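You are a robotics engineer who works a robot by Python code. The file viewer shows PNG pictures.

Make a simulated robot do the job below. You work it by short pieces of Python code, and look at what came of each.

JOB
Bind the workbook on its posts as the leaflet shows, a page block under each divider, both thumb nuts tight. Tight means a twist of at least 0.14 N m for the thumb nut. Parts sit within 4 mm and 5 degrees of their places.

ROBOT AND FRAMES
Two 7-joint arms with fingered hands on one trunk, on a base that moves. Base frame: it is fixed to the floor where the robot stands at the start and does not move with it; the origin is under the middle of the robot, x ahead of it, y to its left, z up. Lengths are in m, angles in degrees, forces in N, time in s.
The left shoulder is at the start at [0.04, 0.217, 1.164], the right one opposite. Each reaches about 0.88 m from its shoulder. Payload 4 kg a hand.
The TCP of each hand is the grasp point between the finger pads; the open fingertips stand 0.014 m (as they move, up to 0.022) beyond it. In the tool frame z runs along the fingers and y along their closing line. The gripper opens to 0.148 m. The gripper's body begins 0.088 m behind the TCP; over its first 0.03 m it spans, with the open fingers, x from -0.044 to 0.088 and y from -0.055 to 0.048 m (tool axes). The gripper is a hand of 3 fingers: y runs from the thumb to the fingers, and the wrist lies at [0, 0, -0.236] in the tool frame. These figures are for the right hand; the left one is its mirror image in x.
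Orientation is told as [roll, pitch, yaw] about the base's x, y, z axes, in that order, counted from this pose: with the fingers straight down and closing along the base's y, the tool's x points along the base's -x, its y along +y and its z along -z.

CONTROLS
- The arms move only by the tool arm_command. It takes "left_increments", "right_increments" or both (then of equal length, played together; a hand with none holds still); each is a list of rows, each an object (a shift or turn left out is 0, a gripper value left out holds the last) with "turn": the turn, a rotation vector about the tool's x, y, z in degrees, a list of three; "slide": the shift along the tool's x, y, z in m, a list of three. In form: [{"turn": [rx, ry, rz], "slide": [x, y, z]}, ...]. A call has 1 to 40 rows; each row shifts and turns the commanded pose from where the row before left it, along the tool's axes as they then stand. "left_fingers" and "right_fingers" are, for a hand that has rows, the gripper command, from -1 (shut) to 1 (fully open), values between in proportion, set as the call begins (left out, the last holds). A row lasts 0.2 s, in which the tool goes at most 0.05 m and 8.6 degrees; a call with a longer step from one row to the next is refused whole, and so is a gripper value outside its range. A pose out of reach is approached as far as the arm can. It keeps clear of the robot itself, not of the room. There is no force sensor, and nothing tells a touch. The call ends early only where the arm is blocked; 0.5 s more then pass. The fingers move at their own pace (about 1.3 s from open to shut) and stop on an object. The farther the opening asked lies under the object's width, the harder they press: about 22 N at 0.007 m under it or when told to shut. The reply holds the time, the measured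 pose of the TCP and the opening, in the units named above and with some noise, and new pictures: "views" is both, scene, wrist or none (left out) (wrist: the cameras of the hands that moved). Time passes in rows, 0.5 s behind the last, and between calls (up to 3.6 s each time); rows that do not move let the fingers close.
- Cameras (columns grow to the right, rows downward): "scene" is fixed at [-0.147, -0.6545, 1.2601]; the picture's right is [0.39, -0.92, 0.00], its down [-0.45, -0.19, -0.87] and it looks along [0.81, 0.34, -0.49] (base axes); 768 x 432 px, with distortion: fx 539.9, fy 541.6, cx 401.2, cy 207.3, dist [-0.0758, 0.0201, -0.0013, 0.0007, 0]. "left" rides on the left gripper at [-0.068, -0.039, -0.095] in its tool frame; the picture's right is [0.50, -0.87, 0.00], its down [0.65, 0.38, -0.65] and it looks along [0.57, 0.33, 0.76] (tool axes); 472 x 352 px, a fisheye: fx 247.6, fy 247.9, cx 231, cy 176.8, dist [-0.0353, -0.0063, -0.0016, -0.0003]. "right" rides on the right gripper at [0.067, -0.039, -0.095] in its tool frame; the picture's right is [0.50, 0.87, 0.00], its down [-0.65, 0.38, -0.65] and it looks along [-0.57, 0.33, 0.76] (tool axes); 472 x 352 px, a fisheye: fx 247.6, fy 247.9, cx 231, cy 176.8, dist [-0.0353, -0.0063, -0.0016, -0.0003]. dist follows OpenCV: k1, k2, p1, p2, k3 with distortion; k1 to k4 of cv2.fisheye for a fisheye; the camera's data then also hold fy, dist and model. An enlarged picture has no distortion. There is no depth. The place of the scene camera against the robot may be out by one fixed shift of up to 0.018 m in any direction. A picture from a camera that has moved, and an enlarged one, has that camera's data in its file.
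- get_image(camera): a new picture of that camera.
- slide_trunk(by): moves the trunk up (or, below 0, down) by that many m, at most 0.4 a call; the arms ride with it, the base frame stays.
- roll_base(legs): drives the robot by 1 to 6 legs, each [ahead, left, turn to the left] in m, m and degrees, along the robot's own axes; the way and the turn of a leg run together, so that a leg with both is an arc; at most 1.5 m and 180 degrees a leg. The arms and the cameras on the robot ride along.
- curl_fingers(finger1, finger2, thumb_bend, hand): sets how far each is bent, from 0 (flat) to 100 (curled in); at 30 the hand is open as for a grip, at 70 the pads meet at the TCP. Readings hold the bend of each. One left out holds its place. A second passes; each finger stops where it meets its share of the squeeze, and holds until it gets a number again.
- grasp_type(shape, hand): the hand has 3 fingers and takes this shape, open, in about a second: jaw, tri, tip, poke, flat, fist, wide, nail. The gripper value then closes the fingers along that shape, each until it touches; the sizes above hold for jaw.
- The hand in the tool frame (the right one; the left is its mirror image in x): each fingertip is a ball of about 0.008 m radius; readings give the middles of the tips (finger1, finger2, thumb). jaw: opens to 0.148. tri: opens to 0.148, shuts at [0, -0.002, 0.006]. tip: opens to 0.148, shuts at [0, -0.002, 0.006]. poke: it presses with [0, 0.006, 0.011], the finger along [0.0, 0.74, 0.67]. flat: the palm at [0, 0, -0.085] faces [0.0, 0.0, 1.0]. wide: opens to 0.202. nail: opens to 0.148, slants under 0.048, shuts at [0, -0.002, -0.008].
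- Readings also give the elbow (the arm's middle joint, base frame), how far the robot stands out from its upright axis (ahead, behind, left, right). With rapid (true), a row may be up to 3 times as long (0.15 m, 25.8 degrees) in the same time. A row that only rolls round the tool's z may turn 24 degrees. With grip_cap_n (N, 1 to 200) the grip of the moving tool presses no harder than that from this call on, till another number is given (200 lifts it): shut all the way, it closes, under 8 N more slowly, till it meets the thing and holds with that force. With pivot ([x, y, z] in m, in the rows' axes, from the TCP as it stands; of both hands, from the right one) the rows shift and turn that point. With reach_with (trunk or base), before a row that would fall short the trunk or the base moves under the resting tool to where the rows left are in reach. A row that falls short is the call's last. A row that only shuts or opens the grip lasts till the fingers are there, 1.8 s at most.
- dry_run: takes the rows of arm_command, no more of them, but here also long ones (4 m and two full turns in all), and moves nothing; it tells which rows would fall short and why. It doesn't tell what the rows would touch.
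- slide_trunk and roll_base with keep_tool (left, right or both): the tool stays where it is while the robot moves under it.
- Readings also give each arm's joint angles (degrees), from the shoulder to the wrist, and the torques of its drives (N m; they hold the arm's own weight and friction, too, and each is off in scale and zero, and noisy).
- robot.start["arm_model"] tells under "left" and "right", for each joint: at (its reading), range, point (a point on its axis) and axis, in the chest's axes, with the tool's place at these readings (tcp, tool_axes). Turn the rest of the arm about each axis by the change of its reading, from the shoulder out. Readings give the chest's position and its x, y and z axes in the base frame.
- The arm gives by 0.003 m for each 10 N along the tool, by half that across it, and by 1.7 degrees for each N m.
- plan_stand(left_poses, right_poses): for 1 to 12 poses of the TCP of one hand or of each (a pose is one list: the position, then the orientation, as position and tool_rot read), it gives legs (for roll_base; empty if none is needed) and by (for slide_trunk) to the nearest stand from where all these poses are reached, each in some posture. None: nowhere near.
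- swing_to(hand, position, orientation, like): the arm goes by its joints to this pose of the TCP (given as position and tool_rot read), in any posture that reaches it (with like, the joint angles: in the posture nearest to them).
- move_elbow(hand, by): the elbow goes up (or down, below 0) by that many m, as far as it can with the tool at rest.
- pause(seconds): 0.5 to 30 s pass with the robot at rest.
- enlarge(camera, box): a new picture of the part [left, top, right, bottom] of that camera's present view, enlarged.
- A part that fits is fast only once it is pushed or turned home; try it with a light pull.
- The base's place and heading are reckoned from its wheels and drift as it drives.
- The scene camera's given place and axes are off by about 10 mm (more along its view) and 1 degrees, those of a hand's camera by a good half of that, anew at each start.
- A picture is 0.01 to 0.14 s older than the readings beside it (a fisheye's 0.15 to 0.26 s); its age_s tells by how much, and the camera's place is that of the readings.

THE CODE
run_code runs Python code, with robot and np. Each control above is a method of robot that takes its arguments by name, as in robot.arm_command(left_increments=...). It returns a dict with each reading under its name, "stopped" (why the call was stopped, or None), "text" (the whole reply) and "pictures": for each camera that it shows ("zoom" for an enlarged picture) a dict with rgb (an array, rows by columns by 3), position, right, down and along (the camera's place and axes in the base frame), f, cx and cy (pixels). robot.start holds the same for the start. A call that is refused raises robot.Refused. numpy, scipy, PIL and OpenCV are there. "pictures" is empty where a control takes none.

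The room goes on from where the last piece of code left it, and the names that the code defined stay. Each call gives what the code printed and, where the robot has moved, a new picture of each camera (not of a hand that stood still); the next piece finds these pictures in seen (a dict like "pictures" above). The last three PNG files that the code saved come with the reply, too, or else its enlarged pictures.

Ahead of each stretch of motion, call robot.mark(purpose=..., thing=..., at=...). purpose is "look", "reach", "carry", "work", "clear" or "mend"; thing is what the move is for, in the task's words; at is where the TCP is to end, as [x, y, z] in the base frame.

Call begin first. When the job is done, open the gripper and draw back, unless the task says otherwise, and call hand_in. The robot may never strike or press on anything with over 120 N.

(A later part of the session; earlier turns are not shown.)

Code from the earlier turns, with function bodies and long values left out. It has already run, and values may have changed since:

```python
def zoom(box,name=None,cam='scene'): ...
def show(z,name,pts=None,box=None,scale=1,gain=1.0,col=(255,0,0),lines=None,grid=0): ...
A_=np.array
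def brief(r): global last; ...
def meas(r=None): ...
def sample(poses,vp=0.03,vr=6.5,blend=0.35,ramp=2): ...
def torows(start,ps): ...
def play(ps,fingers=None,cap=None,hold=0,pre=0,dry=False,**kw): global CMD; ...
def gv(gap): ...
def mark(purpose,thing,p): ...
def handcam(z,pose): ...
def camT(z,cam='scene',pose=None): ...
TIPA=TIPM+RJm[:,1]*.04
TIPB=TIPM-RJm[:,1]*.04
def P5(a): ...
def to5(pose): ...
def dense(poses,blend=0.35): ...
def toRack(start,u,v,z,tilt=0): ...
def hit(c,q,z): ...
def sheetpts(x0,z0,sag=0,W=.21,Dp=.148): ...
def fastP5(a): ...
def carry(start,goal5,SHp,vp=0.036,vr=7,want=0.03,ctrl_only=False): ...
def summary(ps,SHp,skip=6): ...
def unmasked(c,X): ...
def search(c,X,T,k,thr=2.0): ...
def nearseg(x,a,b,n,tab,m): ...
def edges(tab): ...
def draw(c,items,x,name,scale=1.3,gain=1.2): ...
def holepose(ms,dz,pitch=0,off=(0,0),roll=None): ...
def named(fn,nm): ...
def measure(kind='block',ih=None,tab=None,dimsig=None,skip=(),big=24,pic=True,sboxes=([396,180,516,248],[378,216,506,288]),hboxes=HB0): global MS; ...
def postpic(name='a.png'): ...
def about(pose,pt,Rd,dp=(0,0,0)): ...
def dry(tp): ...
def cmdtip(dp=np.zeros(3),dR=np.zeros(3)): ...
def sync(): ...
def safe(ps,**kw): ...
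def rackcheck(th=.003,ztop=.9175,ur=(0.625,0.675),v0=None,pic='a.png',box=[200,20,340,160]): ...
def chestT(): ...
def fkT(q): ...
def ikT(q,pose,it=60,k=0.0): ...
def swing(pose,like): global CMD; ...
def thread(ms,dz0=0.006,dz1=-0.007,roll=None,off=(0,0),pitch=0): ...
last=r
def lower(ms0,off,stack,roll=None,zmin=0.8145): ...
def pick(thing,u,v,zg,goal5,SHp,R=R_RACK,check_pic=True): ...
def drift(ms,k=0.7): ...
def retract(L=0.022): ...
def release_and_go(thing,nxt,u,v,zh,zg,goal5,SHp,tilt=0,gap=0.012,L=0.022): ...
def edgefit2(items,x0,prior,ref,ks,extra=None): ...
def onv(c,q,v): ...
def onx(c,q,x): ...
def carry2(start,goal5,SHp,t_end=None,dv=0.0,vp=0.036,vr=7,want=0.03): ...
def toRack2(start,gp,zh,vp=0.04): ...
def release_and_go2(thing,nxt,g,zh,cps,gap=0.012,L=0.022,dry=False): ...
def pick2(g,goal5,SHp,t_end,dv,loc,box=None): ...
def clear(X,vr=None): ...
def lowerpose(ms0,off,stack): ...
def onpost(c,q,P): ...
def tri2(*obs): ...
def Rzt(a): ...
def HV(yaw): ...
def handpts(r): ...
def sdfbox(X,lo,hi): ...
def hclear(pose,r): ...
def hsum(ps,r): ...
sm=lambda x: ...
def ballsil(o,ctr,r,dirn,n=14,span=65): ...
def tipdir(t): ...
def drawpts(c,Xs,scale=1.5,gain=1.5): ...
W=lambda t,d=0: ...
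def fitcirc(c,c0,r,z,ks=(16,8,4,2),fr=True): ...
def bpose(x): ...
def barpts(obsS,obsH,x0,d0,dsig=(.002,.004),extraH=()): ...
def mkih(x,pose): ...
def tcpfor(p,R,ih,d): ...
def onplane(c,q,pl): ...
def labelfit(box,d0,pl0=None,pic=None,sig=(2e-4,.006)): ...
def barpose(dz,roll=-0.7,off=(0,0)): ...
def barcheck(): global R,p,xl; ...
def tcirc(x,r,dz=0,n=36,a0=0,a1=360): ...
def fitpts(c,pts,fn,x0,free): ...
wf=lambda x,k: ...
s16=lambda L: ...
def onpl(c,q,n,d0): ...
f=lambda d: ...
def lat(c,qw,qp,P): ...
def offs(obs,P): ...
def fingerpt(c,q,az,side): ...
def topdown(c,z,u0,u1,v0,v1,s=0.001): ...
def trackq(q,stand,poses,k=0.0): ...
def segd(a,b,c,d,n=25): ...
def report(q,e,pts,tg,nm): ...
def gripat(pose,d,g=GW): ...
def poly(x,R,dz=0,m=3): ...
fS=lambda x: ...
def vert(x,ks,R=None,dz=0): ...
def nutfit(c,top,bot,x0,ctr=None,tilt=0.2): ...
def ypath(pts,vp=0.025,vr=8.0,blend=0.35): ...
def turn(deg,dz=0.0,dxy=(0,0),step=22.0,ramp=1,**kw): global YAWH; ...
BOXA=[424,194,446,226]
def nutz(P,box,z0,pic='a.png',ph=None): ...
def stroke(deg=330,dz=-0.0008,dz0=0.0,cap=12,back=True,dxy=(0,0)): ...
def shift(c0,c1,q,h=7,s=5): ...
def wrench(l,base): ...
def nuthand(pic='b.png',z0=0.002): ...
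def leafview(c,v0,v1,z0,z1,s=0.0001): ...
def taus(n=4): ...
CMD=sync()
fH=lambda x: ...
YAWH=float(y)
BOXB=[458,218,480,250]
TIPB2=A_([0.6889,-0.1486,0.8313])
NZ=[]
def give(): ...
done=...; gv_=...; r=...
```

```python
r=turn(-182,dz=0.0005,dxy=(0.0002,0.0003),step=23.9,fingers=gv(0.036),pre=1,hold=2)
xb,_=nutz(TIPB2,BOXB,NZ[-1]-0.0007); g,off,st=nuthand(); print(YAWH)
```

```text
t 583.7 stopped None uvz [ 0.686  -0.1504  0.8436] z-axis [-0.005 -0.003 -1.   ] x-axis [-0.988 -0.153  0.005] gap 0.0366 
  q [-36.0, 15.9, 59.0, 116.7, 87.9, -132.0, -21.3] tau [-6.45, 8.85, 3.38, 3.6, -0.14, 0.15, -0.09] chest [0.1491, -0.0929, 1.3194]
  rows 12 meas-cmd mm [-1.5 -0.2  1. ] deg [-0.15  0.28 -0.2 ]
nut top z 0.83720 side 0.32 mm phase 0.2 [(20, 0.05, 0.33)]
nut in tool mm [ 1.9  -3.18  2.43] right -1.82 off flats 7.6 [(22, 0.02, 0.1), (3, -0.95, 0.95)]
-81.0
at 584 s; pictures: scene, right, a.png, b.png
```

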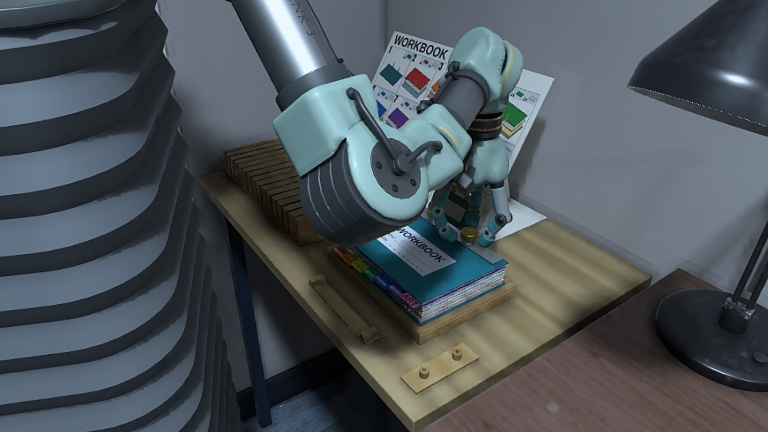

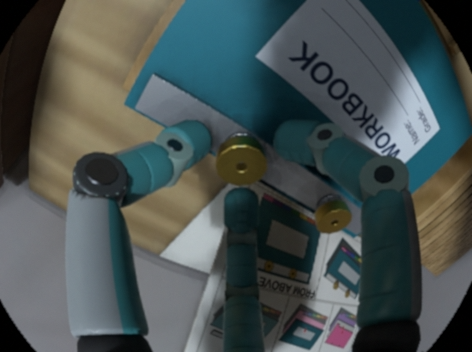

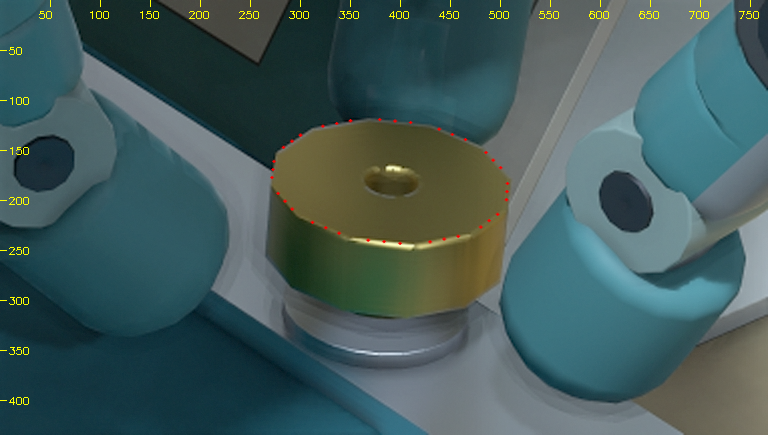

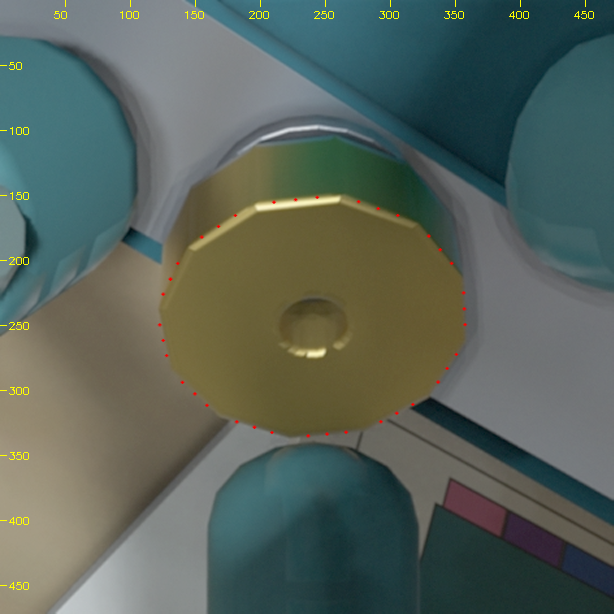

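```python
d=CMD[1]@A_([0.001,-0.0008,0])
r=turn(-4,dz=-0.0004,dxy=d[:2],fingers=-1,cap=200,hold=3); give()
T0=taus(3); T0[6]=min(T0[6],-0.06)
for i in range(5):
    r=turn(15,step=8,hold=1); gv_=give()
    if r['stopped'] or gv_>7 or last['right_joint torques'][6]>0.08: break
T1=taus(4); print(wrench(dict(last,**{'right_joint torques':T1}),T0),YAWH)
xb,_=nutz(TIPB2,BOXB,NZ[-1]); cH=handcam(zoom([190,115,290,215],cam='right'),CMD); show(cH,'b.png',gain=1.8,grid=25,scale=1.3)
```

```text
t 585.0 stopped None uvz [ 0.6871 -0.1507  0.842 ] z-axis [-0.002 -0.    -1.   ] x-axis [-0.974 -0.225  0.002] gap 0.0207 
  q [-36.2, 15.7, 59.1, 116.6, 87.5, -131.2, -26.3] tau [-5.79, 7.56, 4.22, 3.2, 0.01, 0.03, -0.12] chest [0.151, -0.0948, 1.3204]
  rows 4 meas-cmd mm [ 0.4  0.4 -0.2] deg [-0.02  0.1  -0.  ]
  tips [[0.0146, 0.0091, 0.0051], [-0.0148, 0.0086, 0.0045], [-0.0004, -0.016, 0.0043]] give [ 1.9 -0.2] tau7 -0.12
  tau7 [-0.12  0.   -0.03] mean tau [-6.32  7.84  4.33  3.41  0.11 -0.03 -0.05]
t 587.1 stopped None uvz [ 0.6869 -0.1508  0.8419] z-axis [-0.003  0.002 -1.   ] x-axis [-0.999  0.037  0.003] gap 0.0208 
  q [-35.8, 15.5, 59.3, 116.5, 87.6, -131.8, -11.2] tau [-7.28, 8.07, 3.27, 3.38, 0.24, -0.01, 0.01] chest [0.1512, -0.0948, 1.3207]
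  rows 4 meas-cmd mm [ 0.3  0.3 -0.3] deg [ 0.11  0.2  -0.1 ]
  tips [[0.0146, 0.0091, 0.0051], [-0.016, 0.0081, 0.0049], [-0.0004, -0.016, 0.0043]] give [1.9 3.1] tau7 0.01
t 588.3 stopped None uvz [ 0.6874 -0.1511  0.8421] z-axis [-0.004 -0.001 -1.   ] x-axis [-0.956  0.294  0.003] gap 0.0207 
  q [-35.3, 15.3, 59.6, 116.4, 87.4, -132.3, 3.7] tau [-6.77, 10.3, 4.71, 3.4, -0.17, -0.14, 0.0] chest [0.15, -0.0926, 1.3208]
  rows 4 meas-cmd mm [ 0.7  0.  -0.1] deg [-0.04  0.22 -0.1 ]
  tips [[0.0144, 0.0079, 0.0061], [-0.0154, 0.0092, 0.0053], [-0.0004, -0.016, 0.0043]] give [-1.3 -0.9] tau7 0.0
t 589.7 stopped None uvz [ 0.6868 -0.1515  0.843 ] z-axis [-0.006 -0.003 -1.   ] x-axis [-0.85   0.527  0.003] gap 0.0216 
  q [-35.1, 15.1, 59.9, 116.4, 87.8, -132.9, 18.3] tau [-6.29, 8.32, 4.72, 3.95, -0.03, -0.15, -0.05] chest [0.1505, -0.0929, 1.3207]
  rows 4 meas-cmd mm [ 0.1 -0.3  0.8] deg [-0.15  0.33  0.2 ]
  tips [[0.0141, 0.0097, 0.0064], [-0.0154, 0.0077, 0.0055], [-0.0004, -0.016, 0.0043]] give [4.5 3.4] tau7 -0.05
t 590.8 stopped None uvz [ 0.6869 -0.1515  0.8428] z-axis [ 0.001  0.001 -1.   ] x-axis [-0.683  0.73  -0.   ] gap 0.0219 
  q [-34.5, 14.7, 60.4, 116.6, 87.5, -133.4, 33.2] tau [-5.69, 9.07, 3.17, 3.2, 0.12, 0.12, -0.09] chest [0.1494, -0.0932, 1.3213]
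  rows 4 meas-cmd mm [ 0.2 -0.4  0.6] deg [ 0.07 -0.07  0.1 ]
  tips [[0.0147, 0.0084, 0.0066], [-0.0141, 0.0085, 0.0045], [-0.0004, -0.016, 0.0043]] give [-0.3 -1.1] tau7 -0.09
t 592.3 stopped None uvz [ 0.6866 -0.1515  0.8431] z-axis [-0.004 -0.    -1.   ] x-axis [-0.468  0.884  0.002] gap 0.0214 
  q [-34.3, 14.7, 60.5, 116.5, 88.0, -134.3, 48.7] tau [-5.67, 9.07, 3.75, 3.85, 0.06, 0.3, -0.05] chest [0.1495, -0.0933, 1.3214]
  rows 4 meas-cmd mm [-0.  -0.3  0.9] deg [-0.01  0.22 -0.1 ]
  tips [[0.0152, 0.0093, 0.0064], [-0.0141, 0.0085, 0.0045], [-0.0004, -0.016, 0.0043]] give [ 1.5 -1.1] tau7 -0.05
  tau7 [-0.05 -0.11 -0.04 -0.06] mean tau [-5.7   9.25  3.91  3.75  0.11  0.24 -0.06]
(array([ 2.1,  1.1, -0.2]), array([-0.02,  0.01,  0.02])) -152.0
nut top z 0.83676 side -0.05 mm phase 16.8 [(14, -0.15, 0.17)]
at 594 s; pictures: scene, right, a.png, b.png
```

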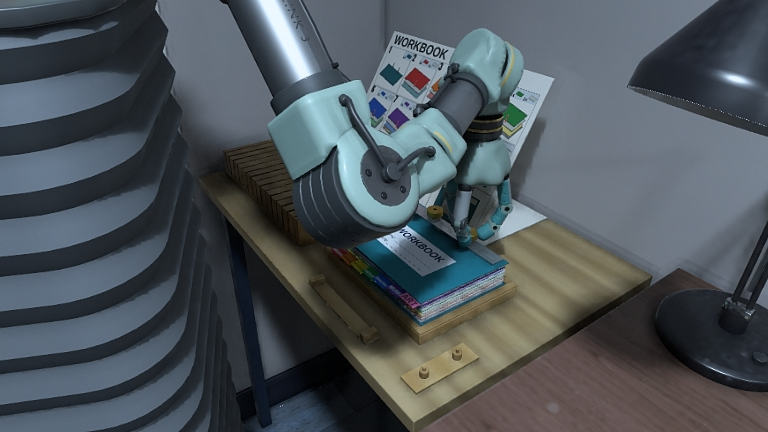

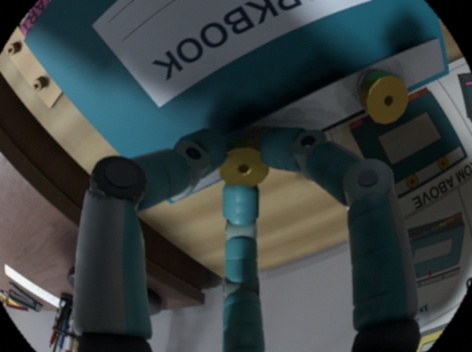

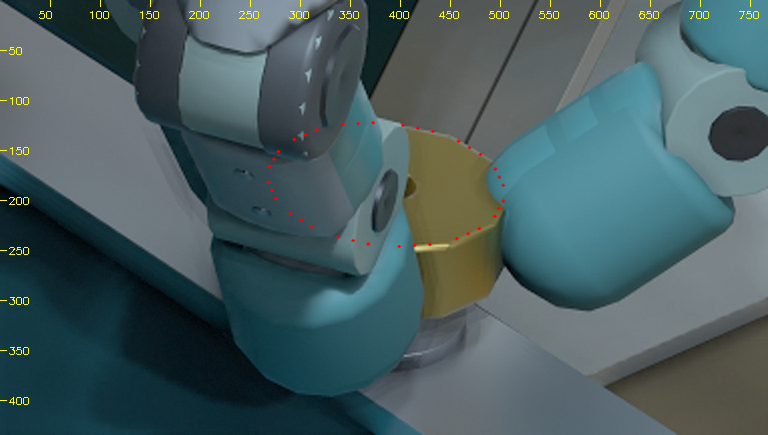

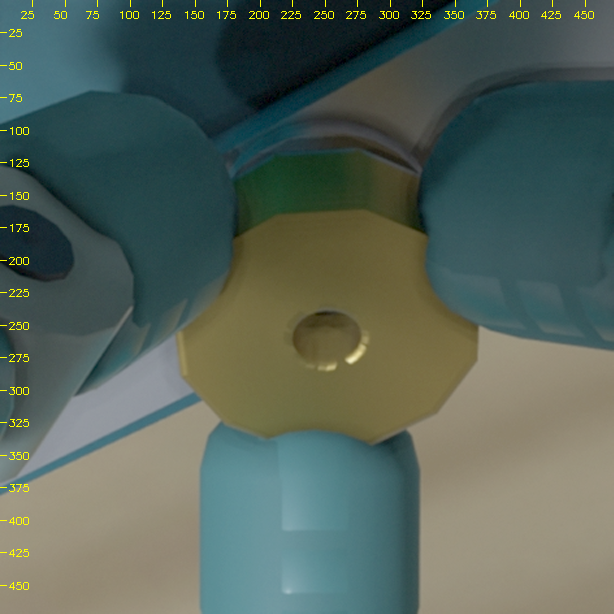

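```python
while YAWH>-250:
    r=turn(19,dz=-0.00004,step=23.9,ramp=0); gv_=give()
    if r['stopped'] or gv_>6 or last['right_joint torques'][6]>0.1: break
T1=taus(3); print(wrench(dict(last,**{'right_joint torques':T1}),T0),YAWH)
cH=handcam(zoom([190,115,290,215],cam='right'),CMD); show(cH,'b.png',gain=1.8,grid=25,scale=1.3)
cS2=camT(zoom(BOXB)); show(cS2,'a.png',gain=1.4,grid=25,scale=1.5)
```

```text
t 594.6 stopped None uvz [ 0.6863 -0.1514  0.8435] z-axis [-0.001 -0.004 -1.   ] x-axis [-0.158  0.987 -0.003] gap 0.0208 
  q [-34.0, 14.4, 60.5, 116.7, 87.6, -134.6, 67.6] tau [-4.96, 9.82, 3.89, 4.33, 0.08, 0.28, 0.03] chest [0.1492, -0.0938, 1.3215]
  rows 1 meas-cmd mm [-0.4 -0.3  1.3] deg [-0.21  0.07  0.1 ]
  tips [[0.0152, 0.0069, 0.0065], [-0.0141, 0.0085, 0.0045], [-0.0004, -0.016, 0.0043]] give [-5.6 -1.1] tau7 0.03
t 595.3 stopped None uvz [ 0.6863 -0.1514  0.8427] z-axis [-0.    -0.002 -1.   ] x-axis [ 0.174  0.985 -0.002] gap 0.0213 
  q [-33.7, 14.0, 61.0, 116.8, 87.7, -135.0, 86.3] tau [-4.78, 8.45, 4.53, 3.99, 0.17, 0.49, -0.07] chest [0.1504, -0.0935, 1.3201]
  rows 1 meas-cmd mm [-0.4 -0.3  0.6] deg [-0.1   0.02 -0.  ]
  tips [[0.0152, 0.0089, 0.0056], [-0.0141, 0.0085, 0.0045], [-0.0004, -0.016, 0.0043]] give [ 0.4 -1.1] tau7 -0.07
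t 596.1 stopped None uvz [ 0.686  -0.1512  0.8425] z-axis [-0.001 -0.002 -1.   ] x-axis [ 0.485  0.875 -0.002] gap 0.0213 
  q [-33.5, 14.0, 61.0, 116.7, 87.7, -135.2, 105.3] tau [-6.3, 9.56, 3.85, 3.21, 0.31, 0.38, 0.03] chest [0.1503, -0.0934, 1.3206]
  rows 1 meas-cmd mm [-0.6 -0.1  0.4] deg [-0.09  0.05  0.  ]
  tips [[0.0152, 0.0089, 0.0056], [-0.0141, 0.0085, 0.0045], [-0.0004, -0.016, 0.0043]] give [ 0.4 -1.1] tau7 0.03
t 597.0 stopped None uvz [ 0.6858 -0.1514  0.8427] z-axis [-0.002  0.    -1.   ] x-axis [ 0.742  0.67  -0.002] gap 0.0214 
  q [-33.2, 13.8, 61.5, 116.7, 88.2, -136.0, 124.4] tau [-6.4, 10.73, 4.77, 4.45, -0.21, -0.14, 0.06] chest [0.1492, -0.0938, 1.3207]
  rows 1 meas-cmd mm [-0.9 -0.3  0.7] deg [0.01 0.14 0.1 ]
  tips [[0.0158, 0.0079, 0.0053], [-0.014, 0.0089, 0.0054], [-0.0004, -0.016, 0.0043]] give [-3.4 -2.4] tau7 0.06
t 597.8 stopped None uvz [ 0.686  -0.1506  0.8429] z-axis [-0.004  0.    -1.   ] x-axis [ 0.918  0.396 -0.003] gap 0.0214 
  q [-32.7, 13.7, 61.7, 116.6, 88.5, -136.8, 143.2] tau [-5.58, 12.3, 6.11, 3.47, -0.5, -0.04, 0.18] chest [0.1491, -0.0938, 1.3211]
  rows 1 meas-cmd mm [-0.7  0.6  0.9] deg [0.01 0.22 0.3 ]
  tips [[0.0167, 0.0069, 0.0061], [-0.0132, 0.0097, 0.0048], [-0.0004, -0.016, 0.0043]] give [-7.6 -6.3] tau7 0.18
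  tau7 [0.18 0.1  0.1 ] mean tau [-5.96 12.02  5.8   3.81 -0.56  0.04  0.13]
(array([ 5.2, -1. ,  3.2]), array([-0.01,  0.04, -0.16])) -247.0
at 599 s; pictures: scene, right, b.png, a.png
```

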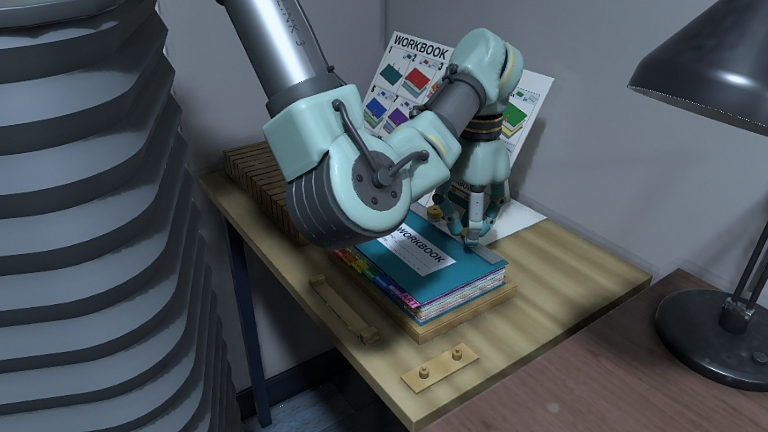

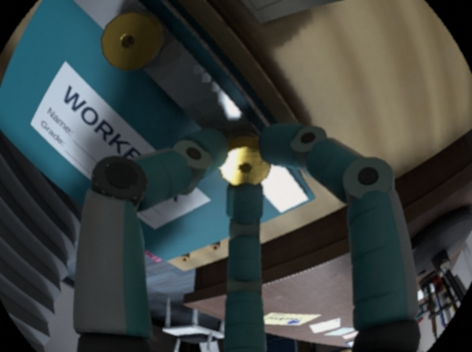

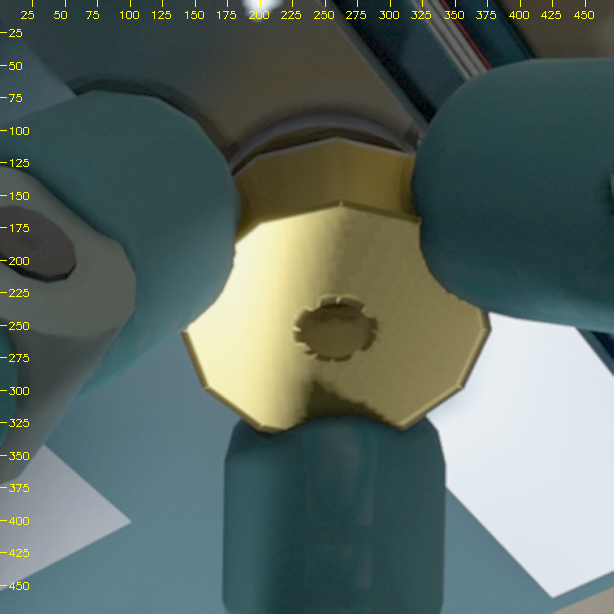

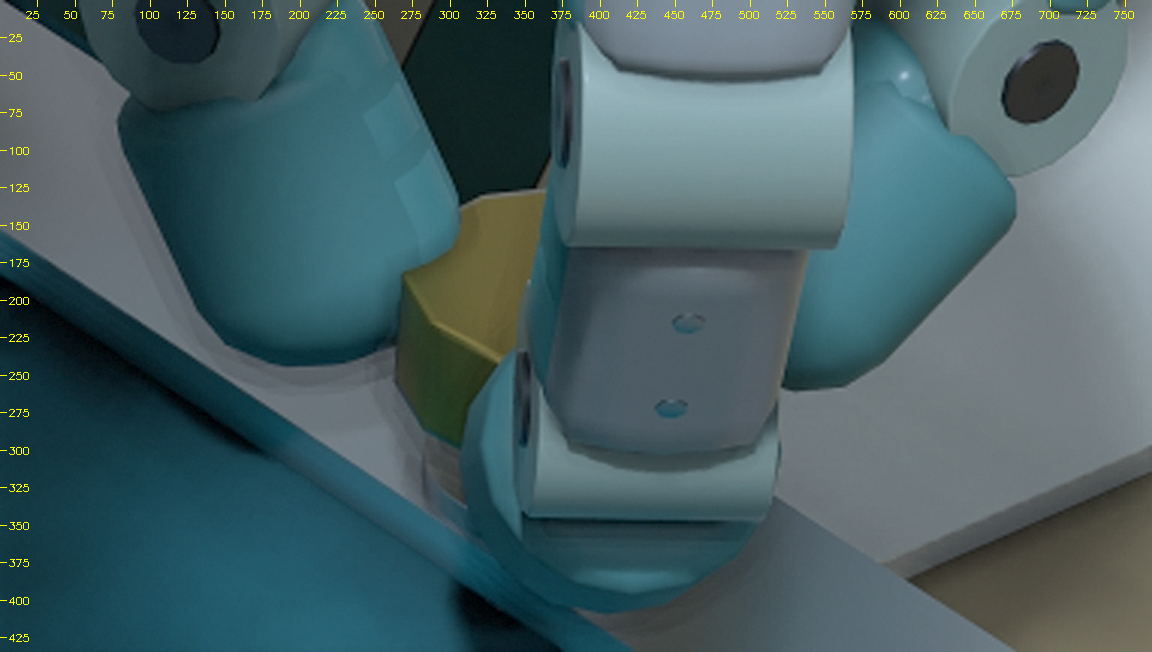

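```python
r=turn(12,step=8,hold=1); give()
T1=taus(5); print(wrench(dict(last,**{'right_joint torques':T1}),T0),YAWH)
cH=handcam(zoom([190,115,290,215],cam='right'),CMD); show(cH,'b.png',gain=1.8,grid=25,scale=1.3)
```

```text
t 600.2 stopped None uvz [ 0.6861 -0.15    0.8416] z-axis [-0.003 -0.001 -1.   ] x-axis [ 0.98   0.199 -0.003] gap 0.0212 
  q [-33.2, 13.9, 61.4, 116.6, 88.2, -135.9, 154.9] tau [-6.31, 10.47, 5.79, 4.04, -0.67, -0.32, 0.17] chest [0.1494, -0.0937, 1.3211]
  rows 4 meas-cmd mm [-0.6  1.1 -0.4] deg [-0.04  0.2   0.5 ]
  tips [[0.0161, 0.0082, 0.0055], [-0.0141, 0.0096, 0.0051], [-0.0004, -0.016, 0.0043]] give [-3.  -4.2] tau7 0.17
  tau7 [0.17 0.06 0.13 0.19 0.19] mean tau [-6.73 10.51  5.72  3.75 -0.79 -0.37  0.15]
(array([ 3.2, -2.6,  3.3]), array([-0.03,  0.02, -0.19])) -259.0
at 602 s; pictures: scene, right, b.png
```

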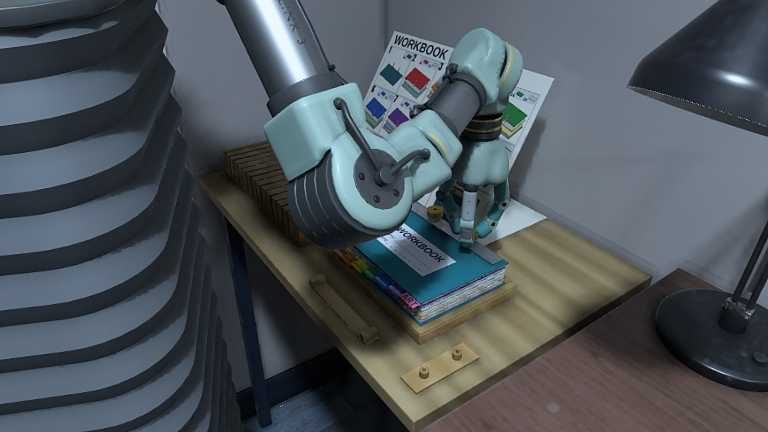

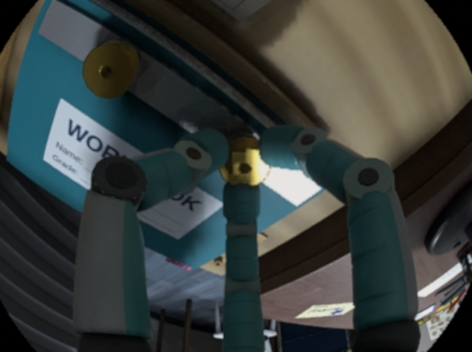

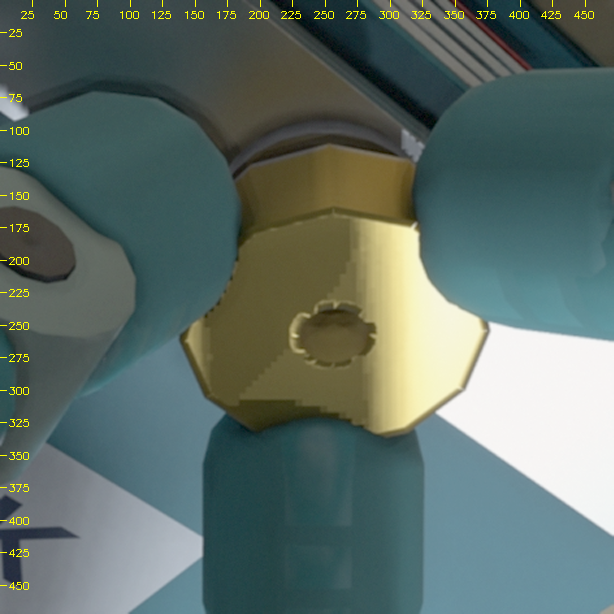

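```python
r=turn(13,step=8,hold=1); give()
T1=taus(5); print(wrench(dict(last,**{'right_joint torques':T1}),T0),YAWH)
cH=handcam(zoom([190,115,290,215],cam='right'),CMD); show(cH,'b.png',gain=1.8,grid=25,scale=1.3)
```

```text
t 603.6 stopped None uvz [ 0.6877 -0.1509  0.8424] z-axis [-0.    -0.002 -1.   ] x-axis [ 1.   -0.03  0.  ] gap 0.021 
  q [-32.8, 13.9, 61.7, 116.8, 88.4, -136.7, 168.2] tau [-7.65, 8.05, 4.38, 3.06, 0.05, -0.29, 0.18] chest [0.1521, -0.0931, 1.3207]
  rows 4 meas-cmd mm [1.  0.2 0.4] deg [-0.1  0.   0.3]
  tips [[0.0128, 0.0065, 0.0047], [-0.014, 0.0104, 0.0058], [0.0003, -0.0164, 0.0047]] give [-3.1 -6.6] tau7 0.18
  tau7 [0.18 0.2  0.17 0.18 0.2 ] mean tau [-7.53  7.32  4.07  3.49  0.01 -0.37  0.19]
(array([-3. , -1.4,  2.5]), array([-0.03, -0.  , -0.23])) -272.0
at 606 s; pictures: scene, right, b.png
```

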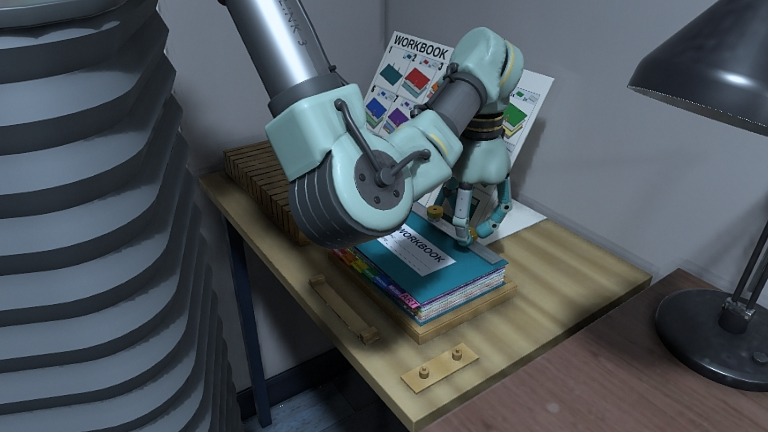

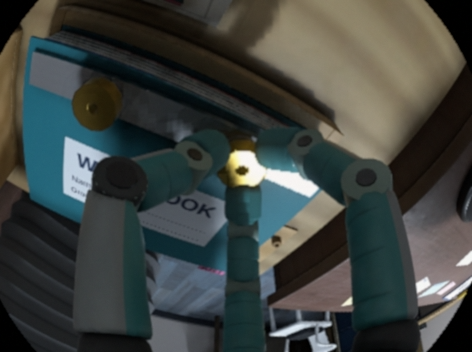

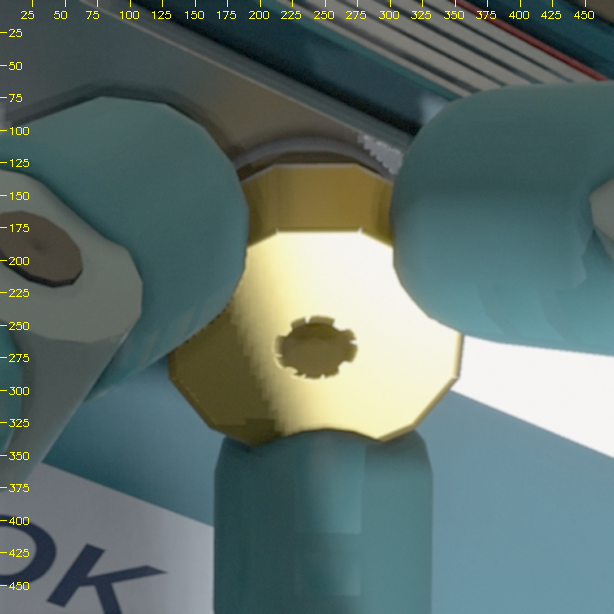

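```python
p=CMD[0].copy(); R_=CMD[1]
up=sample([CMD,(p+[0,0,0.055],R_)],vp=0.022,ramp=1)
end=(A_([0.675,-0.195,0.94]),R_)
away=sample([up[-1],end],vp=0.022,ramp=1)
res=trackq(A_(last['right_joint angles']),(0.171,-0.008,68.5,1.32),up+away); report(*res[-1],TIPB,'end')
print(robot.dry_run(right_increments=torows(CMD,up+away))['text'][:120]); hsum(away,0.082)
mark('clear','thumb nut',end[0])
play(up,fingers=gv(0.05),pre=2)
safe(away,fingers=1,hold=2)
z1=camT(zoom([320,180,530,340])); show(z1,'a.png',gain=1.3,scale=2)
z2=camT(zoom([415,195,495,255])); show(z2,'b.png',gain=1.3,scale=2,grid=50)
z3=handcam(zoom([90,20,400,260],cam='right'),CMD); show(z3,'c.png',gain=1.6,scale=2)
```

```text
end q [-66, 27, 64, 126, 101, -111, 172] e 0.0140 elbow [ 0.46 -0.38  1.18] d 0.354 los 0.13 shade 0.22
right hand would fall short: row 2, 3, 4 (row 2: joint 7 at its end (1 is at the shoulder); short by 0.014 m and 0.0 deg
4 {'table': 0.126, 'jig': 0.107, 'book': 0.069, 'tabs': 0.089, 'leaf': 0.073, 'desk': 0.173} wr-sh 0.352..0.363
t 607.7 stopped None uvz [ 0.6858 -0.1534  0.8571] z-axis [ 0.002 -0.004 -1.   ] x-axis [ 0.999 -0.037  0.002] gap 0.0517 
  q [-42.1, 19.6, 56.6, 118.7, 90.0, -126.6, 172.6] tau [-6.82, 9.07, 4.31, 3.48, -0.01, 0.23, -0.06] chest [0.1494, -0.0942, 1.3199]
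  rows 6 meas-cmd mm [ -0.9  -2.2 -39.9] deg [-0.2  -0.09 -0.1 ]
t 609.4 stopped None uvz [ 0.6736 -0.1964  0.9018] z-axis [ 0.002 -0.002 -1.   ] x-axis [ 0.999 -0.037  0.002] gap 0.1474 
  q [-51.5, 19.2, 64.7, 122.8, 98.8, -126.3, 171.7] tau [-8.47, 8.12, 5.13, 2.88, -0.04, 0.15, 0.03] chest [0.1495, -0.0937, 1.3202]
  rows 6 meas-cmd mm [ -1.4  -1.4 -38.2] deg [-0.1 -0.1 -0.1]
at 609 s; pictures: scene, right, a.png, b.png, c.png
```

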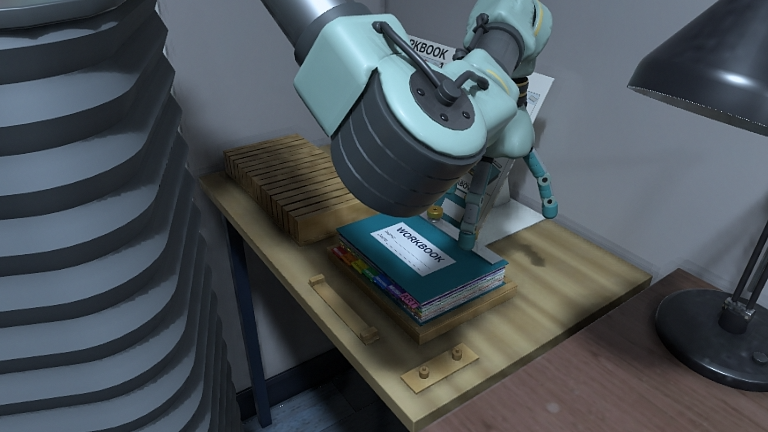

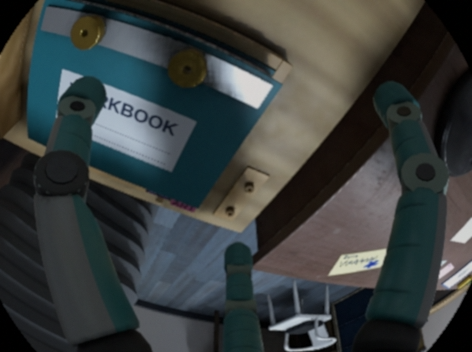

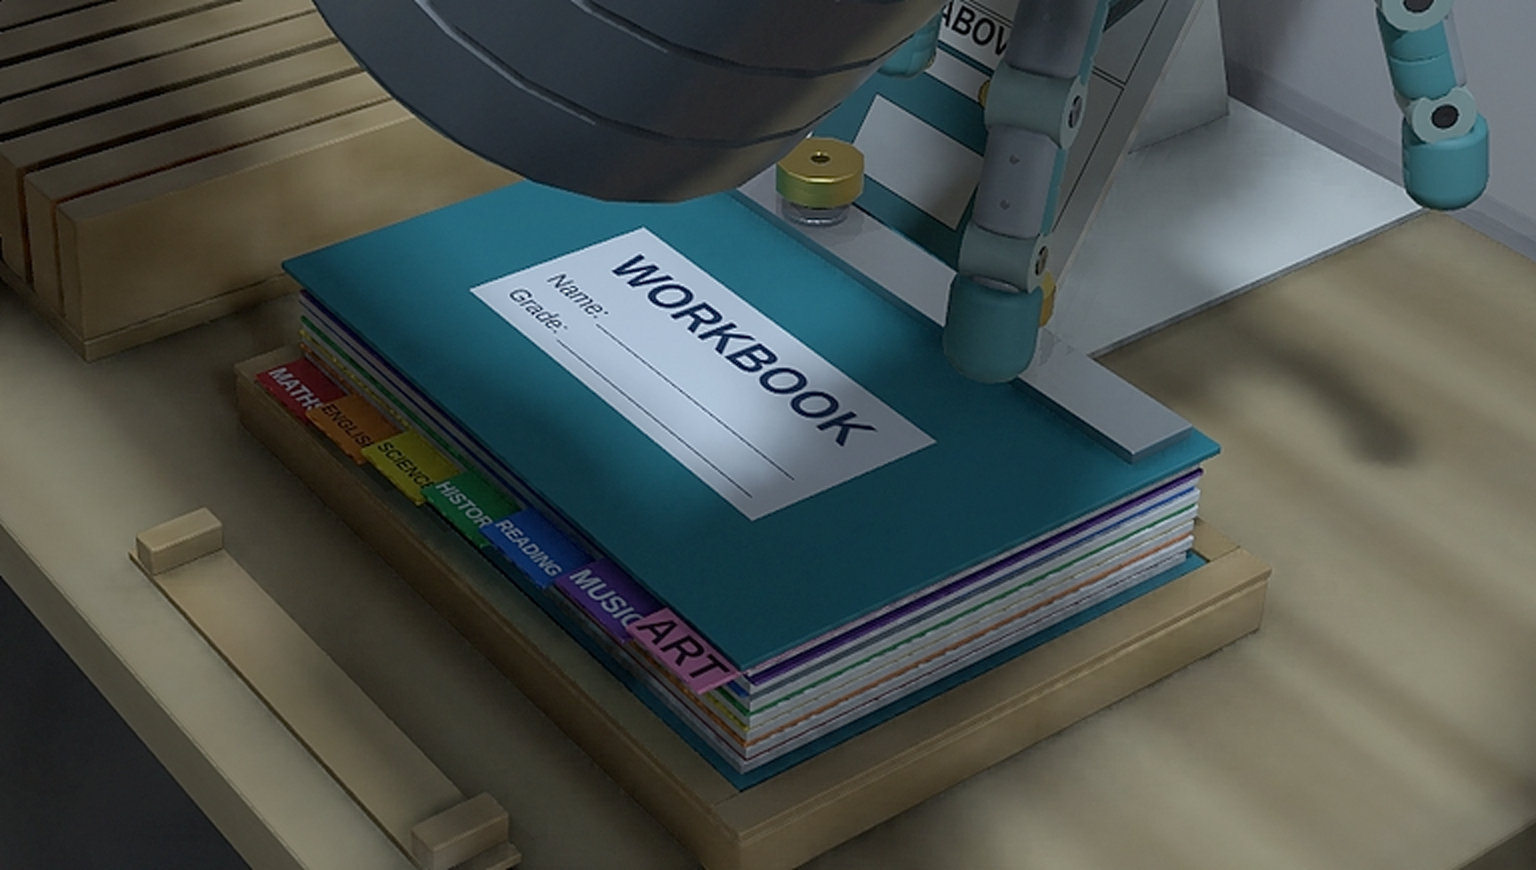

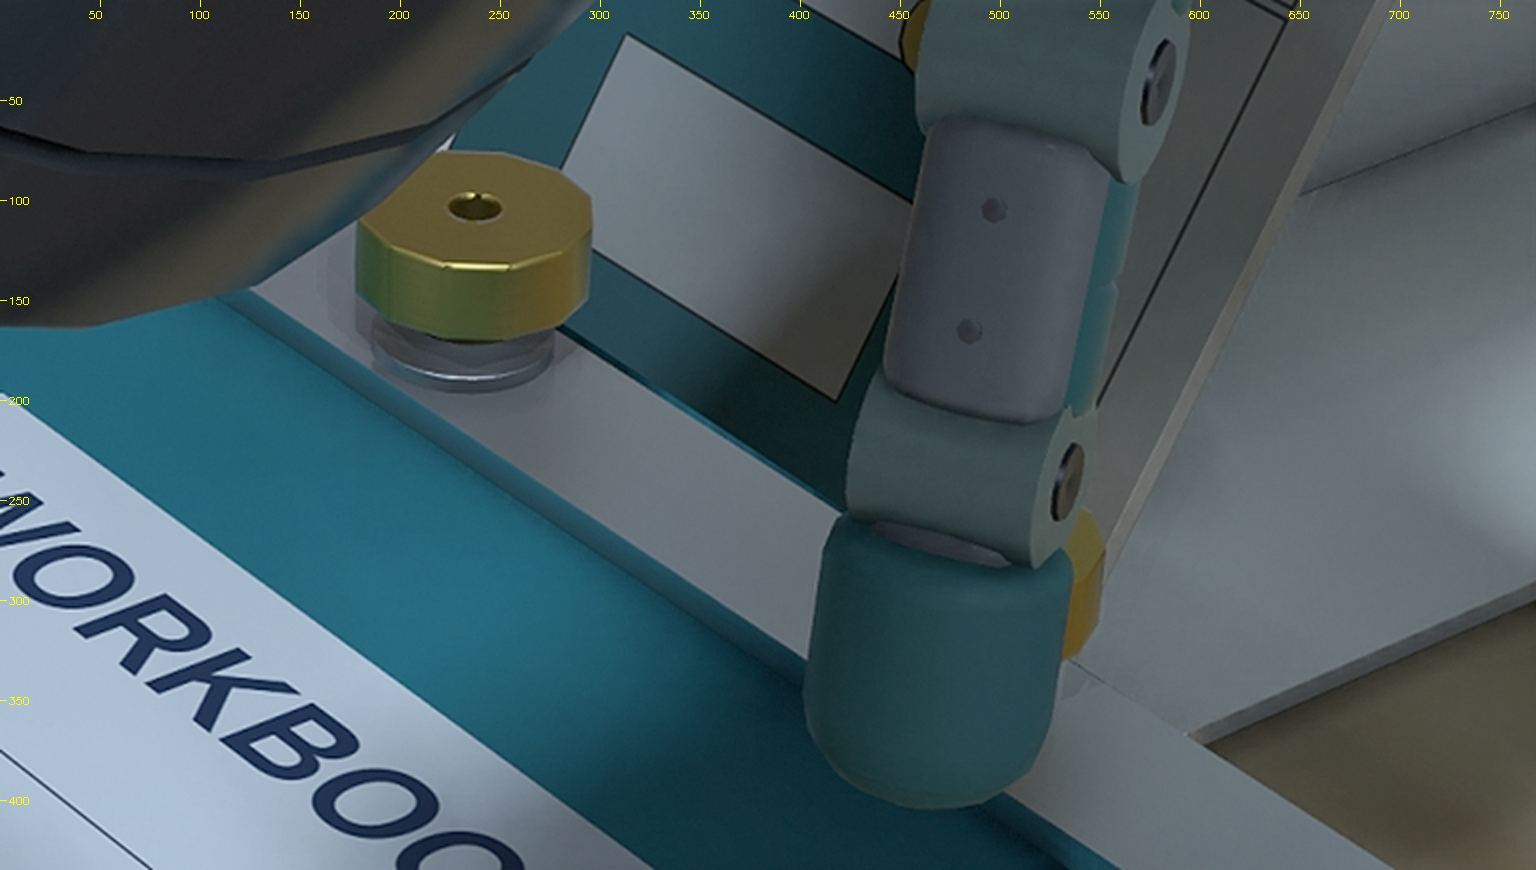

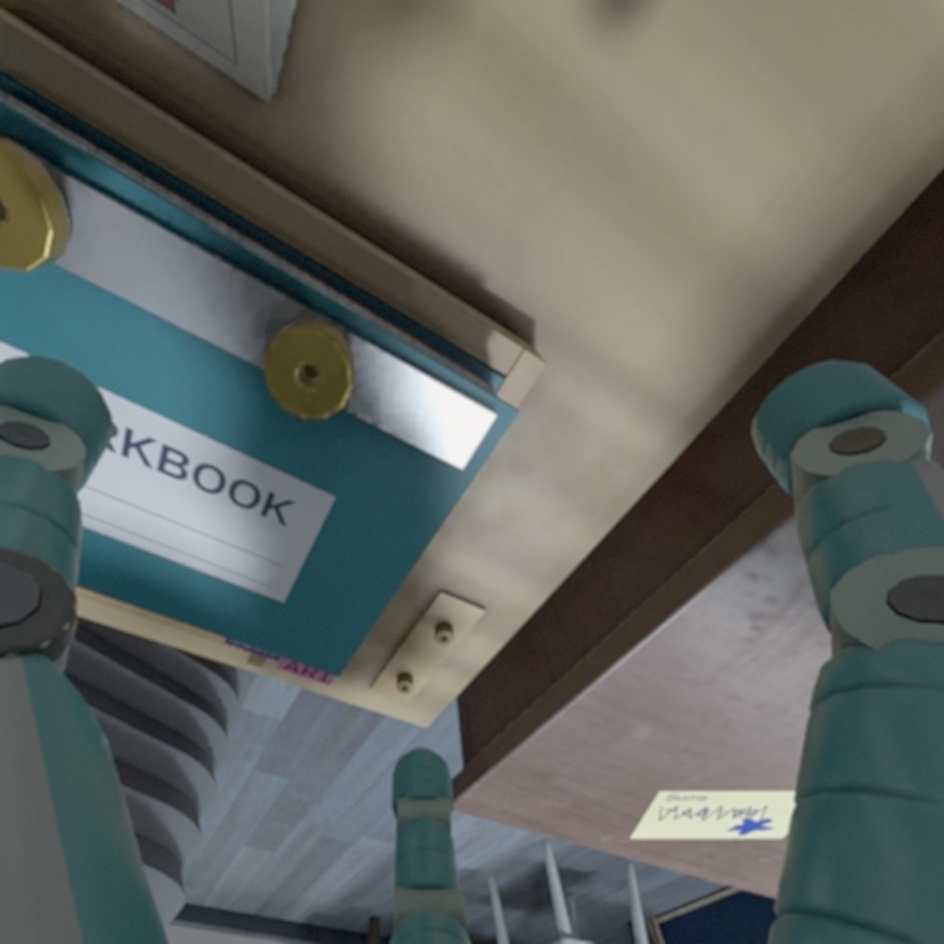

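```python
mark('clear','workbook',[0.524,-0.196,0.902])
r=robot.roll_base(legs=[[-0.055,0.1395,0]]); brief(r); CMD=meas()
xa,_=nutz(TIPA,BOXA,0.8377,pic=None); xb,_=nutz(TIPB2,BOXB,0.837,pic=None)
z1=camT(zoom([320,180,530,340])); show(z1,'a.png',gain=1.3,scale=2)
z2=camT(zoom([415,195,495,255])); show(z2,'b.png',gain=1.3,scale=2,grid=50)
z3=camT(zoom([385,150,445,210])); show(z3,'c.png',gain=1.4,scale=2,grid=50)
```

```text
t 611.6 stopped None uvz [ 0.5227 -0.1965  0.9013] z-axis [-0.    -0.002 -1.   ] x-axis [ 0.999 -0.037  0.   ] gap 0.1474 
  q [-51.4, 19.2, 64.7, 122.6, 98.7, -126.3, 171.5] tau [-8.33, 8.22, 5.01, 2.66, 0.06, 0.17, -0.04] chest [0.0205, -0.0139, 1.3206]
nut top z 0.83732 side 0.47 mm phase 7.1 [(20, -0.05, 0.18)]
nut top z 0.83636 side 0.51 mm phase 14.1 [(12, -0.06, 0.07)]
at 612 s; pictures: scene, right, left, a.png, b.png, c.png
```

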